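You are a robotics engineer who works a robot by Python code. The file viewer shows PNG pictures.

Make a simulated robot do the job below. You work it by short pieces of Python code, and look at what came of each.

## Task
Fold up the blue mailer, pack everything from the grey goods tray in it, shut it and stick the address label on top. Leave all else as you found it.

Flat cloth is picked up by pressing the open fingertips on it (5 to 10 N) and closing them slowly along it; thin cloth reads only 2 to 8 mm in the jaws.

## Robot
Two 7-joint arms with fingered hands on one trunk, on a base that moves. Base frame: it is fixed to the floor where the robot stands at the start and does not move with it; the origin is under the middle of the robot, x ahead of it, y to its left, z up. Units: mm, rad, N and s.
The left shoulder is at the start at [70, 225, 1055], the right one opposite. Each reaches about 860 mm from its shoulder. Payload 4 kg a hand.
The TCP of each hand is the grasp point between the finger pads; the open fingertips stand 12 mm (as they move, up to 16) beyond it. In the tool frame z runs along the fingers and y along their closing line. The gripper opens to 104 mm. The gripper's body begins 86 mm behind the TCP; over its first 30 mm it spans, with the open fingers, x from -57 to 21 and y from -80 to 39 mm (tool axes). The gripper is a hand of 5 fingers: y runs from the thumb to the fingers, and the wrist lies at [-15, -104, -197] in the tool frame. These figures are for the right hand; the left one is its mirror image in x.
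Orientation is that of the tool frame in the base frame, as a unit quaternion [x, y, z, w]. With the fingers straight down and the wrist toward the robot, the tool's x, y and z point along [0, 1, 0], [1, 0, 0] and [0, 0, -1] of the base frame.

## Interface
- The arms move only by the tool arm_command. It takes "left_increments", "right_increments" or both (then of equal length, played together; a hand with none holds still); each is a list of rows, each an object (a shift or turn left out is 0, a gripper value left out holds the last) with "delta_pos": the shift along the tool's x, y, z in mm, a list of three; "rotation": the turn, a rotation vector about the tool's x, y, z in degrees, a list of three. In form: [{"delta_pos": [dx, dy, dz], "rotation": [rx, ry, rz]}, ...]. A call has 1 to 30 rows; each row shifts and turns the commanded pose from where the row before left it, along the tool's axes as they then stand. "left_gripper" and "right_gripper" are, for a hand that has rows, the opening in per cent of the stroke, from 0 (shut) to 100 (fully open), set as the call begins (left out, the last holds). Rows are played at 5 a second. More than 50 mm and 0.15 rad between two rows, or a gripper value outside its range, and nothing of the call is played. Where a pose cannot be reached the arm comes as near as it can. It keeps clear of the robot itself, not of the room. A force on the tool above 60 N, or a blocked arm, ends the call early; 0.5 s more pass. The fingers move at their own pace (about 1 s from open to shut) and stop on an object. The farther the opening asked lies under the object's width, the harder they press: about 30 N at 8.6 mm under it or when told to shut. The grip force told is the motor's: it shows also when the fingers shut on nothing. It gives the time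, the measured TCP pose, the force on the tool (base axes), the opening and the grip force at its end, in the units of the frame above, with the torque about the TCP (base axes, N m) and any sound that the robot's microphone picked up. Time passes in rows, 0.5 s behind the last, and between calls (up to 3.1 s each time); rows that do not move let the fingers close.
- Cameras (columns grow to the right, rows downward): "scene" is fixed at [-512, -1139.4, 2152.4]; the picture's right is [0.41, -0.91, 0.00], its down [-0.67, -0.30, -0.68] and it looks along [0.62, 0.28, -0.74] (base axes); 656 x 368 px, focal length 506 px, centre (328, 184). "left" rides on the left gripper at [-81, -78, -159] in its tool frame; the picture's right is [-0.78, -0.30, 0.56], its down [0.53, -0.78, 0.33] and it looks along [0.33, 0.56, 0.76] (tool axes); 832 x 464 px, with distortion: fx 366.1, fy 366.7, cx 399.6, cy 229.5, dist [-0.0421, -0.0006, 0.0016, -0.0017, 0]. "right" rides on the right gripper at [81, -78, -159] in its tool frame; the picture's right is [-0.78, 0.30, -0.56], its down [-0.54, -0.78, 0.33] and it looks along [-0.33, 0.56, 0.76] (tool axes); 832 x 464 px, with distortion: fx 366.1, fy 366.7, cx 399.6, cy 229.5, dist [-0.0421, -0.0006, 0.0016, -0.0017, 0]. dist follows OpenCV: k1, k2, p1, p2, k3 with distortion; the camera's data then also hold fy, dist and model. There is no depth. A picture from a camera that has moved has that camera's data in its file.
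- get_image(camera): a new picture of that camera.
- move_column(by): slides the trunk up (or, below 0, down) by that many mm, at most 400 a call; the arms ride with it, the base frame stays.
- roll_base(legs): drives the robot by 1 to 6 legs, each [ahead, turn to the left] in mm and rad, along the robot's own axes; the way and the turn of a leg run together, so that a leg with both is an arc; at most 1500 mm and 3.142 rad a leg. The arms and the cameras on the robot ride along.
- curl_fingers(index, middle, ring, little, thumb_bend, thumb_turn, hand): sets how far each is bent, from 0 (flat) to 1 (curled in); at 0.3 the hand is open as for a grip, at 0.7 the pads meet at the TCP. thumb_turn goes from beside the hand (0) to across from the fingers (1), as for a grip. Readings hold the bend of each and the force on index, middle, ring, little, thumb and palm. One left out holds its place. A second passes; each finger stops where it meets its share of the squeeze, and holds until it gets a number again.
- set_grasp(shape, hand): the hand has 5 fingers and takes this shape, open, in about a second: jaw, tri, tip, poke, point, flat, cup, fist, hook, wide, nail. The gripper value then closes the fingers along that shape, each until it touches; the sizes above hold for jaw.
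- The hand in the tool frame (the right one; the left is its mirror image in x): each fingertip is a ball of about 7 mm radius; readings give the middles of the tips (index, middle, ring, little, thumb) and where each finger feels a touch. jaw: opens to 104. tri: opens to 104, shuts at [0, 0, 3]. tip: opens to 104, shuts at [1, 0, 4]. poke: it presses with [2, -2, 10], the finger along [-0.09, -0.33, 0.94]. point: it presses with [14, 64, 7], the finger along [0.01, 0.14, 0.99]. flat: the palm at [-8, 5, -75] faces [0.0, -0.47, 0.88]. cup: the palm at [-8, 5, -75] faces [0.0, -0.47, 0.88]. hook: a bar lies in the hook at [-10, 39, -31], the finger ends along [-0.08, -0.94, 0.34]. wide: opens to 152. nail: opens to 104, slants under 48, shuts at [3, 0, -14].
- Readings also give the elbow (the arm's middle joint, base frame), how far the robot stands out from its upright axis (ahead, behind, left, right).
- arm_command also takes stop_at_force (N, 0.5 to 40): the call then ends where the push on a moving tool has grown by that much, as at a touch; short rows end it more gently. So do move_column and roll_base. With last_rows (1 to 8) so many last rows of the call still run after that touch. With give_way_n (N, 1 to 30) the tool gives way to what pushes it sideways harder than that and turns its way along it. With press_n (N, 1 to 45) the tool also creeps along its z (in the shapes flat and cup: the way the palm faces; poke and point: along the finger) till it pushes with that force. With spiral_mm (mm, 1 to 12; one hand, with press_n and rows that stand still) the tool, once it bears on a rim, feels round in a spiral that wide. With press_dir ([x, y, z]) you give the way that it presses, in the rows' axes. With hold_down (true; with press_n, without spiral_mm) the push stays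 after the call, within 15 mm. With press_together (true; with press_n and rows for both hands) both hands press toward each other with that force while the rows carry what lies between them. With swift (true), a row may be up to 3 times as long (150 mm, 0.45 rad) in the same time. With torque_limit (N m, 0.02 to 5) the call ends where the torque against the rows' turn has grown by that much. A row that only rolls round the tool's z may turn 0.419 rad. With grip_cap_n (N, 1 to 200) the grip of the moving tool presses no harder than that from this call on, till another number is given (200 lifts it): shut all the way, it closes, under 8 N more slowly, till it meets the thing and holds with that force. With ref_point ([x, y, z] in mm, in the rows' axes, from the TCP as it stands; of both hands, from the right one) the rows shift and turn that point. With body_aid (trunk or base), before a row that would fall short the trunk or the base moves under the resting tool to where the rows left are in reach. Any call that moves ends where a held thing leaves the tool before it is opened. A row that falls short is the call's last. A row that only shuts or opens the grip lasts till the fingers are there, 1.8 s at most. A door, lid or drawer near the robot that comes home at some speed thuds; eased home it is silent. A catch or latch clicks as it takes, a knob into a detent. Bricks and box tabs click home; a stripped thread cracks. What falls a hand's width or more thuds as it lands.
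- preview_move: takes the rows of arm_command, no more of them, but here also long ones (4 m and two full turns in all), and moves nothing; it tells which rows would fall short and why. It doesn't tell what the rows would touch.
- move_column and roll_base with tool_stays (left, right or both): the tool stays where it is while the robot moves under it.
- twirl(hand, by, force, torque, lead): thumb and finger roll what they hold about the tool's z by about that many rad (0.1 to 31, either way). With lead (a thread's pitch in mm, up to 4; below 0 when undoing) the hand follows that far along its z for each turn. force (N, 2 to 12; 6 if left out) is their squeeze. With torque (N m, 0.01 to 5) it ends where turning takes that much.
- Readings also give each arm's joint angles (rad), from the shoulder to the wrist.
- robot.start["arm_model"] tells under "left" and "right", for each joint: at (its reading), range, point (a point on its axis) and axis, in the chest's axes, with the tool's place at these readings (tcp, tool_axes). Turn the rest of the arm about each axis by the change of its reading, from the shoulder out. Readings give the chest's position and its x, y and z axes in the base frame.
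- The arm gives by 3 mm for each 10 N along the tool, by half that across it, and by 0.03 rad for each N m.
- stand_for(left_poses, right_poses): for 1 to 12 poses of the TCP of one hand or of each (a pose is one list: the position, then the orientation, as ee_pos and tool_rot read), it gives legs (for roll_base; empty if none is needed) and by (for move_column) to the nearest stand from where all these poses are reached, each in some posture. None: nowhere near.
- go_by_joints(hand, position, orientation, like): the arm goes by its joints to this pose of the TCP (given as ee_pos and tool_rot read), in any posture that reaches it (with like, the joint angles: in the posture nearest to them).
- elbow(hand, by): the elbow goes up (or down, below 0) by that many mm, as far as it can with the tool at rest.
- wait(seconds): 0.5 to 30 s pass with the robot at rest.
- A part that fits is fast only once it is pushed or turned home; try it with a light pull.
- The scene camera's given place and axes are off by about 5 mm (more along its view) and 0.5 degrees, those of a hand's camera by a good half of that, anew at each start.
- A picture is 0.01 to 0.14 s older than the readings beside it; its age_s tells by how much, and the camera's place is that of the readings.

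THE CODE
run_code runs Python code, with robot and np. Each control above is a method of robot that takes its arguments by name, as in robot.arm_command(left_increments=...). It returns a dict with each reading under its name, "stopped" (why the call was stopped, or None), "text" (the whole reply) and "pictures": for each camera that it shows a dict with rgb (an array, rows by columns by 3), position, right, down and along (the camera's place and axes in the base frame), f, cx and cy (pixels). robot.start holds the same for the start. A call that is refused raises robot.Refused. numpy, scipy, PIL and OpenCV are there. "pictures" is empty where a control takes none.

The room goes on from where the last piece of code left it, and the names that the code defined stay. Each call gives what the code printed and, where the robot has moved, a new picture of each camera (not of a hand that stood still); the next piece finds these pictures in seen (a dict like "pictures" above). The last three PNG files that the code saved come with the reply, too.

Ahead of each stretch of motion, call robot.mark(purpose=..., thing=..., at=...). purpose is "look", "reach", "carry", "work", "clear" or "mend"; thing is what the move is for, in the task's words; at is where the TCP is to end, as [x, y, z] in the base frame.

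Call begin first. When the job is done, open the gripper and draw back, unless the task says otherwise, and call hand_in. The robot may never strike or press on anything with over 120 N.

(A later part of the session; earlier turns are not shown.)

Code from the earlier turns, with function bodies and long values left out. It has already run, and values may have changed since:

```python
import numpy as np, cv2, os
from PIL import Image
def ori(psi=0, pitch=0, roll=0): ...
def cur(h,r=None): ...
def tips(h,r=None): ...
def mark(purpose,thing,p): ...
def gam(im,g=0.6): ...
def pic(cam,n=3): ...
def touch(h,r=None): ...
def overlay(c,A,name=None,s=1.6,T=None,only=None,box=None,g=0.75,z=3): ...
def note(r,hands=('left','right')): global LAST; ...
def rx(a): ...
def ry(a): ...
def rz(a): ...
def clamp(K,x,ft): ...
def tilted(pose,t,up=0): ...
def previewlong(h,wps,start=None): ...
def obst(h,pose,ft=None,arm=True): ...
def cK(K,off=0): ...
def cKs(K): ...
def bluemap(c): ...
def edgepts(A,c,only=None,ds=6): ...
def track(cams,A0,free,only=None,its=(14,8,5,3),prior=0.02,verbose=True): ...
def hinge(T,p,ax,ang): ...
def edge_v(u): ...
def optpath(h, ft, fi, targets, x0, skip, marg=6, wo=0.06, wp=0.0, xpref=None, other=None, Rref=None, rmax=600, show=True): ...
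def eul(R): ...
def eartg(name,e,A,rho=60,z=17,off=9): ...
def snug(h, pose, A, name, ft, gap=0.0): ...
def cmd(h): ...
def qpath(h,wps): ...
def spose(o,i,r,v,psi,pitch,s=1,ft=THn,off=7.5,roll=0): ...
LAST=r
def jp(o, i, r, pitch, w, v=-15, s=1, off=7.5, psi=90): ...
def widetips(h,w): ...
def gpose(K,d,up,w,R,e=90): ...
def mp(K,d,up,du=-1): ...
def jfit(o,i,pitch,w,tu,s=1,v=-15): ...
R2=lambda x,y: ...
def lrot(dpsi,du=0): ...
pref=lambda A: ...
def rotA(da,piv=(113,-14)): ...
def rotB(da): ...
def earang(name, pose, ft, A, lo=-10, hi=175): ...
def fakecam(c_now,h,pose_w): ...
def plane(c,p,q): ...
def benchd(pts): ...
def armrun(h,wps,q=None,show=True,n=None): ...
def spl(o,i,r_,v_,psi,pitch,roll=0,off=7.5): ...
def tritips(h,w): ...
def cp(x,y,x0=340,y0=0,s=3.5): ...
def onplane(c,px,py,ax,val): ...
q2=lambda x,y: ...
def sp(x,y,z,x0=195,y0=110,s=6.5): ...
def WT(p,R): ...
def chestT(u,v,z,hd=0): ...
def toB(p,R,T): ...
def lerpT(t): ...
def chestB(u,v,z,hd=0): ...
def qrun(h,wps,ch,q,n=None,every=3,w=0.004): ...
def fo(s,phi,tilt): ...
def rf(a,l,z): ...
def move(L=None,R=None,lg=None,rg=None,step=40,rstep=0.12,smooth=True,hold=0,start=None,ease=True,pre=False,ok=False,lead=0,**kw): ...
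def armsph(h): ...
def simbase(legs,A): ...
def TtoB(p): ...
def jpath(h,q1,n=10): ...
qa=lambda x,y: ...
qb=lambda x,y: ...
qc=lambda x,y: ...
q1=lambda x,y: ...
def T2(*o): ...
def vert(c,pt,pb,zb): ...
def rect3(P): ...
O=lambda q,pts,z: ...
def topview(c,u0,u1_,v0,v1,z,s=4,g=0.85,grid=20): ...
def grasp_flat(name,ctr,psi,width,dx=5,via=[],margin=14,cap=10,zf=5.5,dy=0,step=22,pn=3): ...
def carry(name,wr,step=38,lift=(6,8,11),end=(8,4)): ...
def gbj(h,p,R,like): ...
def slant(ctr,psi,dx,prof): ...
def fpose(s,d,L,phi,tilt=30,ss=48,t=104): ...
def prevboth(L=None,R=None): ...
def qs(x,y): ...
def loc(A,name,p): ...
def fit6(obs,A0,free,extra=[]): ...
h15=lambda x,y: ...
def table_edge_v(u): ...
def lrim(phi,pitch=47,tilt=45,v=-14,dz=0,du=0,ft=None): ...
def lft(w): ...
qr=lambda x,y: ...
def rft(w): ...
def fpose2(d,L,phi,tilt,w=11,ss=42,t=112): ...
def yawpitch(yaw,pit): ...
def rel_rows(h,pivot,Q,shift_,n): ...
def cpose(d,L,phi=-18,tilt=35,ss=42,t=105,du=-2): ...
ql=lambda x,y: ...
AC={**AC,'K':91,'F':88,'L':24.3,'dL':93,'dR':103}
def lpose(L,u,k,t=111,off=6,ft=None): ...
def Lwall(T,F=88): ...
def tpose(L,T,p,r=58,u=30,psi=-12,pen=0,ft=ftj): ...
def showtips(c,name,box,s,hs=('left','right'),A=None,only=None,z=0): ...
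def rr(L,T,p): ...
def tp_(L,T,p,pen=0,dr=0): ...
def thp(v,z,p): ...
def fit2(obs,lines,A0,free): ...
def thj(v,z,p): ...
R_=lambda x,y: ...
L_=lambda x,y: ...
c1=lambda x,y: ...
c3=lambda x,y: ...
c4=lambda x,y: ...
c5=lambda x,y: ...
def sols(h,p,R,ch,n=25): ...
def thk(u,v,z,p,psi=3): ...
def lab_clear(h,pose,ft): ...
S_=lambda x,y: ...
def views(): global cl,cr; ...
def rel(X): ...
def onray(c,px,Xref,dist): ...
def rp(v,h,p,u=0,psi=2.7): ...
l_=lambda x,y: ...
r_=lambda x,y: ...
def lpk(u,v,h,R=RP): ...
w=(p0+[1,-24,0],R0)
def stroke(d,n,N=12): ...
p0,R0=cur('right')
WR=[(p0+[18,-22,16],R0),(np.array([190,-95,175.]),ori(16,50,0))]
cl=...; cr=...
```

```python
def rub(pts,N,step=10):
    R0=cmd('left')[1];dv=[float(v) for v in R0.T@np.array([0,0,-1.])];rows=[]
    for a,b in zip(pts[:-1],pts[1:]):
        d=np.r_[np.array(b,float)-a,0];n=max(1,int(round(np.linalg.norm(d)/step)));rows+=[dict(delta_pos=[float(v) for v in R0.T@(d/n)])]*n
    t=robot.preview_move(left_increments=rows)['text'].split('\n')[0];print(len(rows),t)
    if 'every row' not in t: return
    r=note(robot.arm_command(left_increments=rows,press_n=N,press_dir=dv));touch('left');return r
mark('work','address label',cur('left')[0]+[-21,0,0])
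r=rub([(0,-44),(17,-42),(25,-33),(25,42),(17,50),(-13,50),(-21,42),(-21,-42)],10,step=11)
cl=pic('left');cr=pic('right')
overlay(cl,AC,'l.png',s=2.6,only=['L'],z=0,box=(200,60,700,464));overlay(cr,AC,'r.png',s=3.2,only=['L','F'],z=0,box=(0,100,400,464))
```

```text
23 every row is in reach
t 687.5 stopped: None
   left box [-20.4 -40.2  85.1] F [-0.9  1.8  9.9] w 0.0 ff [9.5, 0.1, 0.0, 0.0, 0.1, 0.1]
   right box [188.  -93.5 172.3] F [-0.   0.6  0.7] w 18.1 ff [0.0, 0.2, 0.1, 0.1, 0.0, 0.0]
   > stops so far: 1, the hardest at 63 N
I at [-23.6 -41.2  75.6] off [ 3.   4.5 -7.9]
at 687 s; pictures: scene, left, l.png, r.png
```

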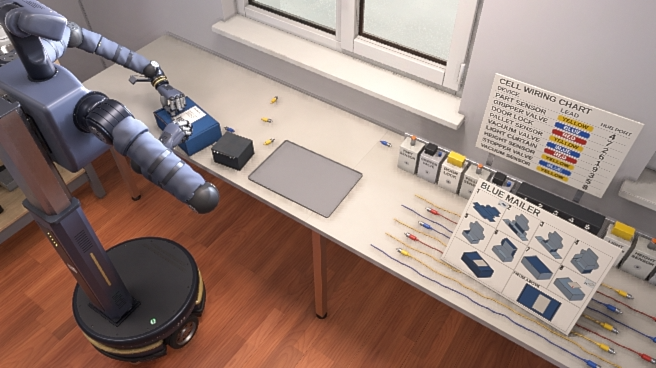

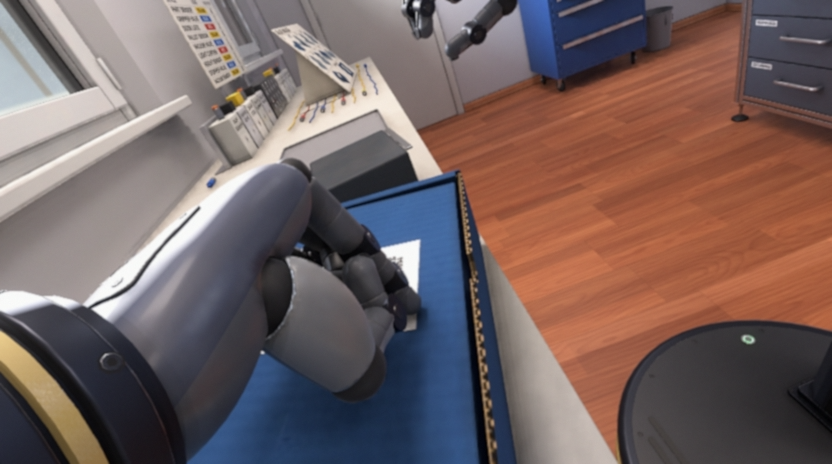

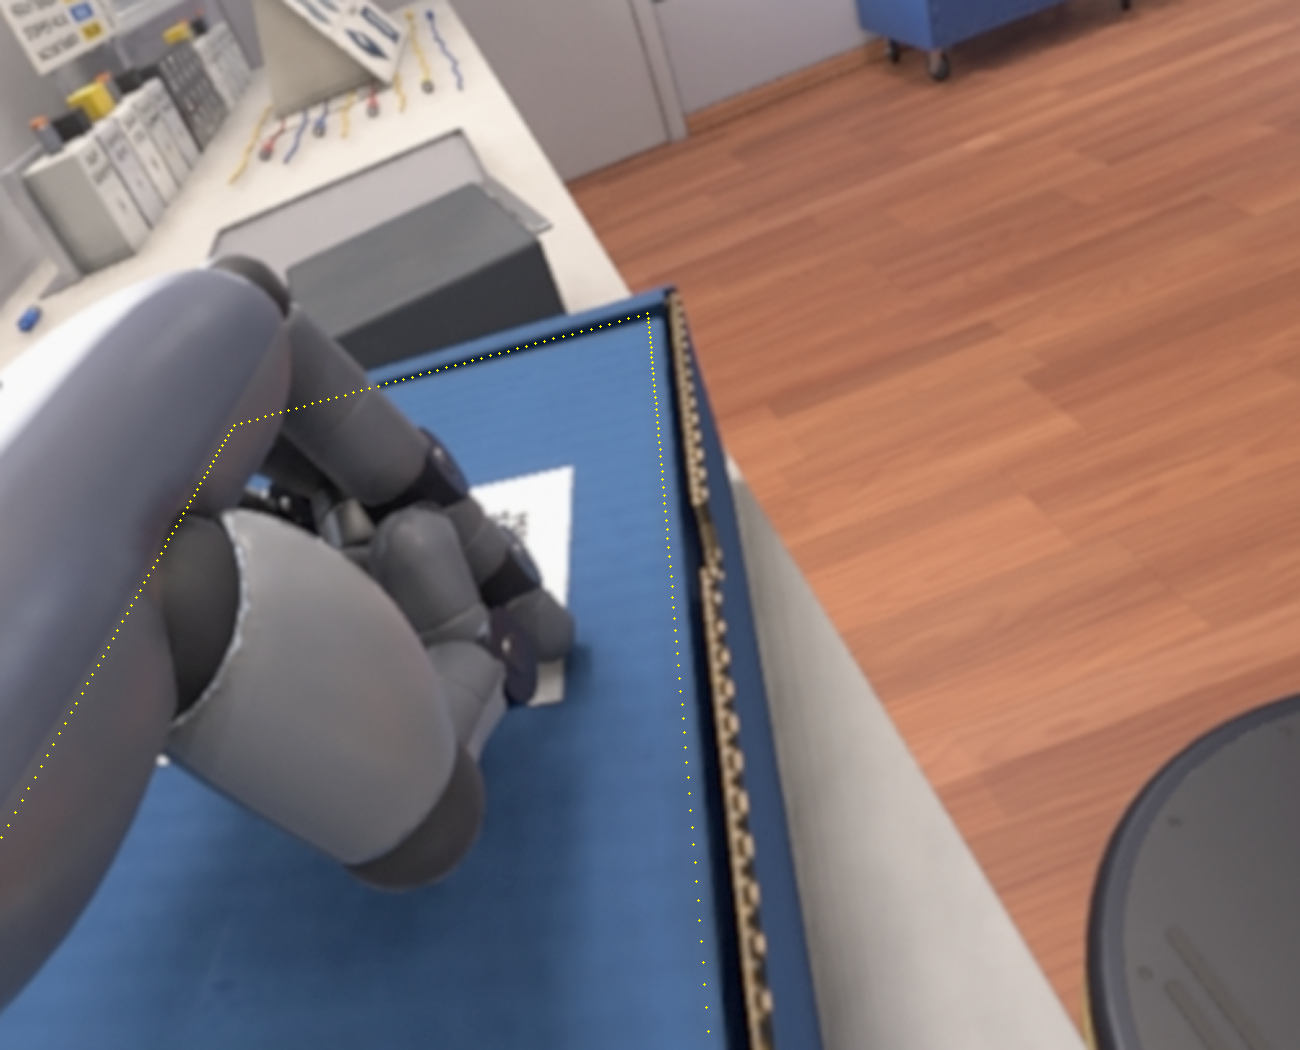

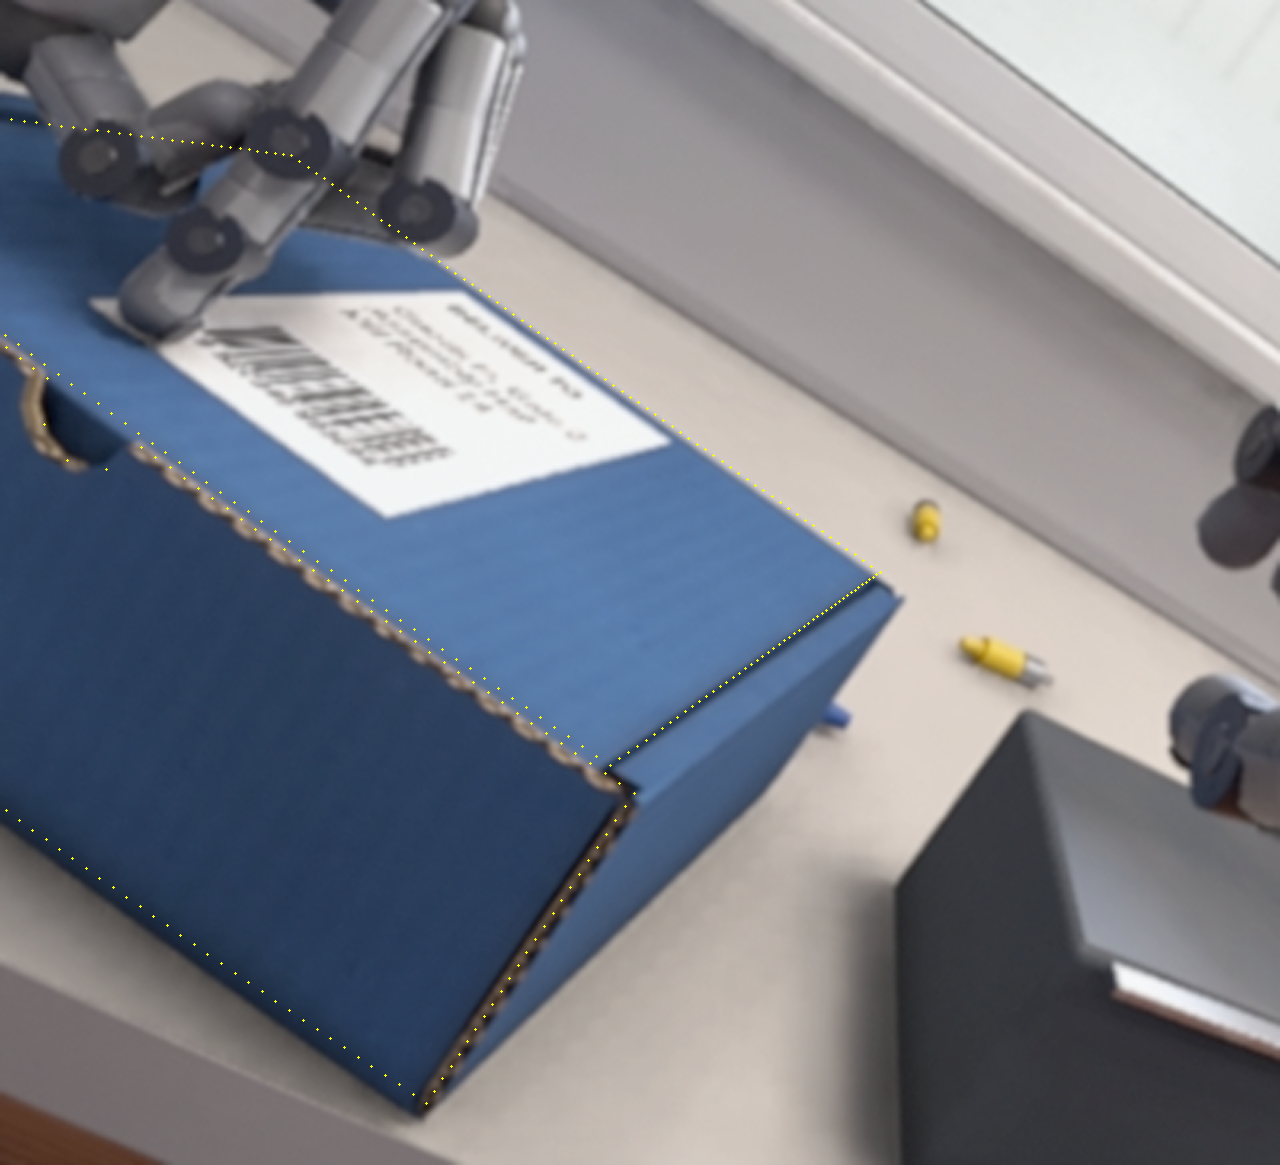

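```python
pl,Rl=cur('left');p0,R0=cur('right')
WL=[(pl+[-4,0,28],Rl),(np.array([-150,-15,205.]),ori(-80,22,-10))]
WR=[(p0+[35,0,30],R0)]
if move(L=WL,R=WR,step=28,rstep=0.08,pre=True):
    mark('clear','blue mailer',WL[-1][0])
    r=move(L=WL,R=WR,rg=100,step=28,rstep=0.08)
    r=note(robot.set_grasp(shape='jaw',hand='left'))
    r=note(robot.wait(seconds=4));print(r['text'][-600:])
    cl=pic('left');cr=pic('right');cs=pic('scene')
    Image.fromarray(cv2.resize(gam(cl['rgb'],0.8)[100:464,300:760],None,fx=2.8,fy=2.8,interpolation=cv2.INTER_CUBIC)).save('l.png')
    Image.fromarray(cv2.resize(gam(cr['rgb'],0.75)[120:464,0:460],None,fx=2.8,fy=2.8,interpolation=cv2.INTER_CUBIC)).save('r.png')
    Image.fromarray(cv2.resize(gam(cs['rgb'],0.8)[60:230,120:380],None,fx=5,fy=5,interpolation=cv2.INTER_CUBIC)).save('s.png')
```

```text
8 rows: ['right hand would fall short: row 1, 2, 3, 4, 5, 6, 7 (row 1: joint 4 at its end (1 is at the shoulder); short by 6.0 mm and 0.0 rad; the last pose is in reach with the trunk moved by 50.0 mm; with body_aid the robot looks for a place from which the rows are in reach)']
at 687 s; pictures: scene
```

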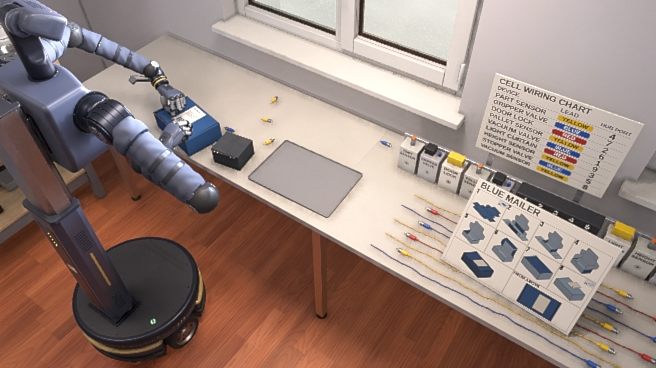

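```python
import inspect
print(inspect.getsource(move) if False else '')
pl,Rl=cur('left'); print(pl, cur('right')[0])
WL=[(pl+np.array([-4,0,28.]),Rl),(np.array([-150,-15,205.]),ori(-80,22,-10))]
r=move(L=WL,pre=True)
print(r if not isinstance(r,dict) else r.get('text'))
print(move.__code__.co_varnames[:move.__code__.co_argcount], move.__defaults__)
```

```text
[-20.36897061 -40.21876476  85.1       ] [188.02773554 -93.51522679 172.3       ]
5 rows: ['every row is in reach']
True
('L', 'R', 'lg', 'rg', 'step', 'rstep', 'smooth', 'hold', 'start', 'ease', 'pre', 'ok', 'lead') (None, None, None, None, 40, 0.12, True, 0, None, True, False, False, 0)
at 687 s; pictures: scene
```

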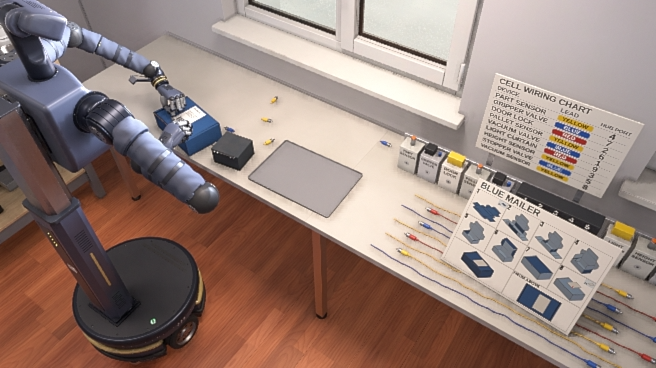

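```python
mark('clear','blue mailer',np.array([-150,-15,205.]))
pr,Rr=cur('right')
ok=move(L=WL,R=[(pr,Rr)],pre=True)
print(ok)
if ok:
    r=move(L=WL,R=[(pr,Rr)],rg=100)
else:
    r=move(L=WL)
print(cur('left')[0],cur('right')[0])
print(LAST['text'] if isinstance(LAST,dict) and 'text' in LAST else '')
```

```text
5 rows: ['every row is in reach']
True
t 689.1 stopped: None
   left box [-151.5  -16.2  207.8] F [-0.3 -0.1  0.3] w 0.0 ff [0.0, 0.0, 0.1, 0.1, 0.1, 0.1]
   right box [188.1 -93.5 173.1] F [-0.2  0.6  0.7] w 103.0 ff [0.0, 0.0, 0.0, 0.1, 0.0, 0.0]
   > stops so far: 1, the hardest at 63 N
[-151.51376996  -16.19998869  207.8       ] [188.11987408 -93.47636177 173.1       ]
time: 689.1
left_ee_pos: [723.1, 168.1, 987.8]
left_tool_rot: [0.973, -0.094, -0.109, 0.178]
left_ft_force: [0.0, 0.3, 0.3]
left_wrist_torque: [0.0, -0.03, -0.02]
left_width: 0.0
left_finger_force: 0.1
left_shape: poke
left_bend: [0.71, 0.93, 0.95, 0.96, 1.0, 1.0]
left_finger forces: [0.0, 0.0, 0.1, 0.1, 0.1, 0.1]
left_fingertips: [[-3.2, 0.2, 2.4], [8.9, -3.6, -46.8], [23.8, -7.0, -55.7], [37.1, -9.0, -62.1], [-5.8, -3.1, -40.3]]
left_joint angles: [1.735, 0.812, -2.15, 1.484, -0.202, 0.997, 1.566]
left_elbow: [583.8, 504.7, 1256.1]
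right_ee_pos: [519.9, -114.8, 953.1]
right_tool_rot: [0.677, 0.602, 0.281, 0.316]
right_ft_force: [0.6, 0.0, 0.7]
right_wrist_torque: [0.03, 0.03, 0.02]
right_width: 103.0
right_finger_force: 0.0
right_shape: tri
right_bend: [0.31, 0.3, 0.95, 0.96, 0.3, 0.97]
right_finger forces: [0.0, 0.0, 0.0, 0.1, 0.0, 0.0]
right_fingertips: [[9.3, 57.3, 3.1], [-9.7, 58.8, 4.0], [-25.4, -6.8, -56.1], [-35.9, -8.0, -61.9], [0.1, -59.6, 1.8]]
right_joint angles: [0.154, 1.044, -1.466, 2.51, -1.286, -1.445, 1.656]
right_elbow: [220.6, -400.7, 1047.3]
left joints allow a turn about the tool's z of: [5.236, -0.873]
right joints allow a turn about the tool's z of: [0.524, 0.0]
trunk travel left (down, up): [-723.0, 217.0]
robot x, y, heading: [207.7, 109.3, -0.162]
stands out: [599.0, 270.0, 531.0, 566.0]
chest position: [206.7, 108.8, 1228.4]
chest axes: [[0.9865, -0.1639, -0.0003], [0.1639, 0.9865, 0.0004], [0.0003, -0.0004, 1.0]]
stops so far: 1, the hardest at 63 N
at 689 s; pictures: scene, right, left
```

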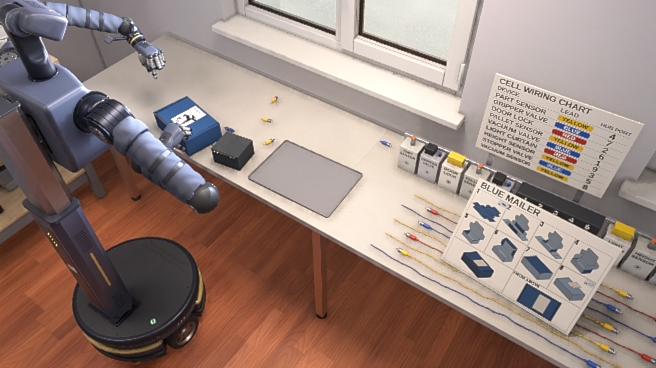

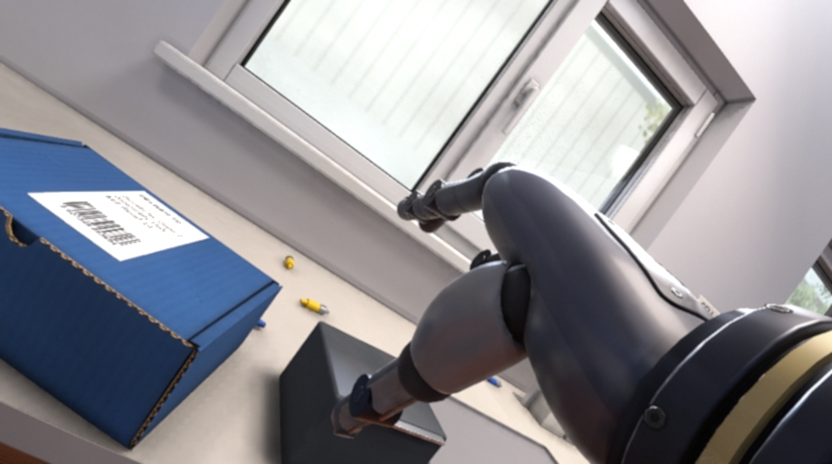

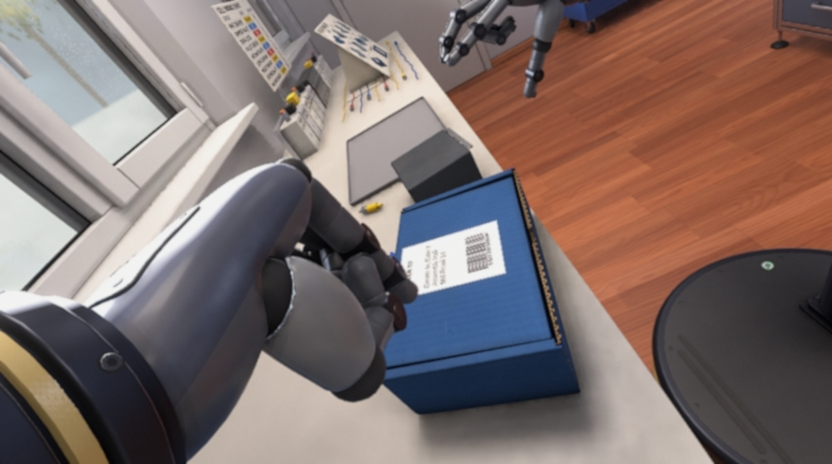

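```python
mark('clear','blue mailer',cur('left')[0])
r=robot.set_grasp(shape='jaw',hand='left')
print(r['stopped'], r.get('left_width'))
r=robot.wait(seconds=4)
print(r['stopped'], r.get('left_width'), r.get('right_width'), r.get('left_ft_force'), r.get('right_ft_force'))
from PIL import Image
for c,box in (('right',(0,100,320,464)),('left',(360,130,640,440))):
    im=robot.get_image(camera=c)['pictures'][c]['rgb']
    I=Image.fromarray(np.asarray(im).astype('uint8')).crop(box)
    I.resize((I.width*3,I.height*3),Image.LANCZOS).save(f'final_{c}.png')
```

```text
None 95.3
None 96.8 103.0 [-0.2, 0.2, -1.2] [-0.1, -0.2, -0.7]
at 696 s; pictures: scene, left, final_right.png, final_left.png
```

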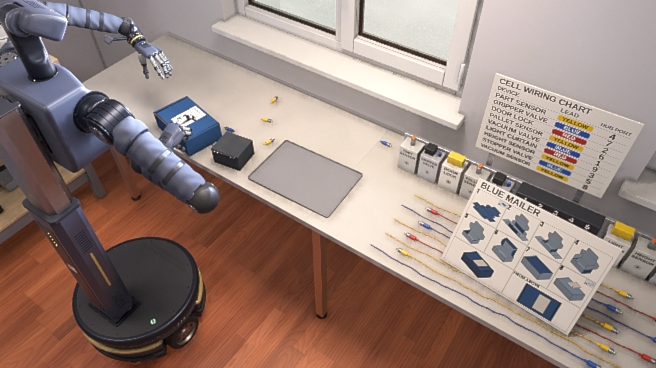

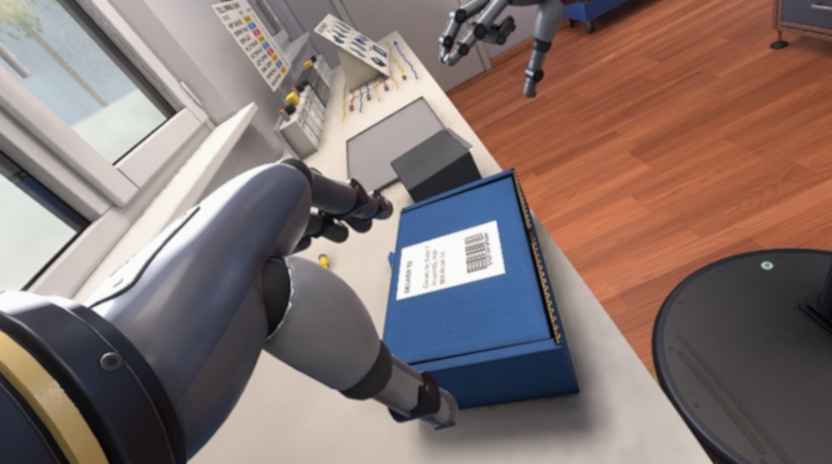

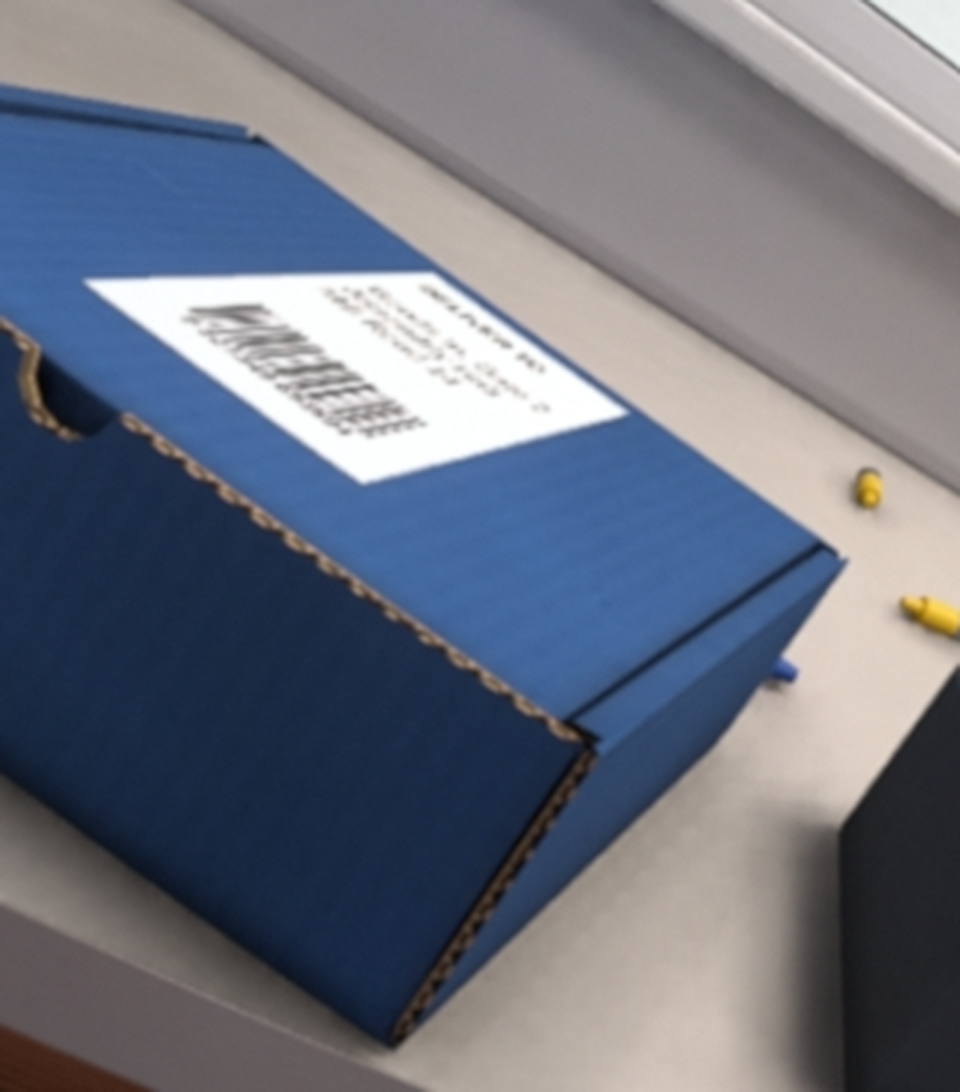

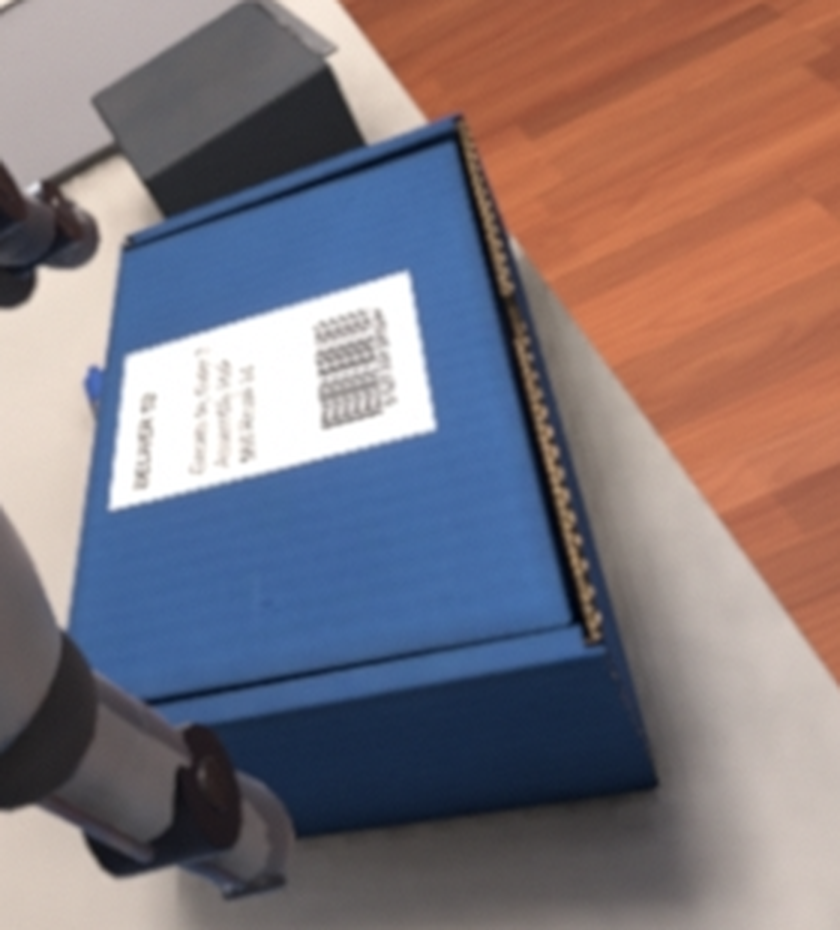

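Request:
hand_in()

```text
Handed in.
```

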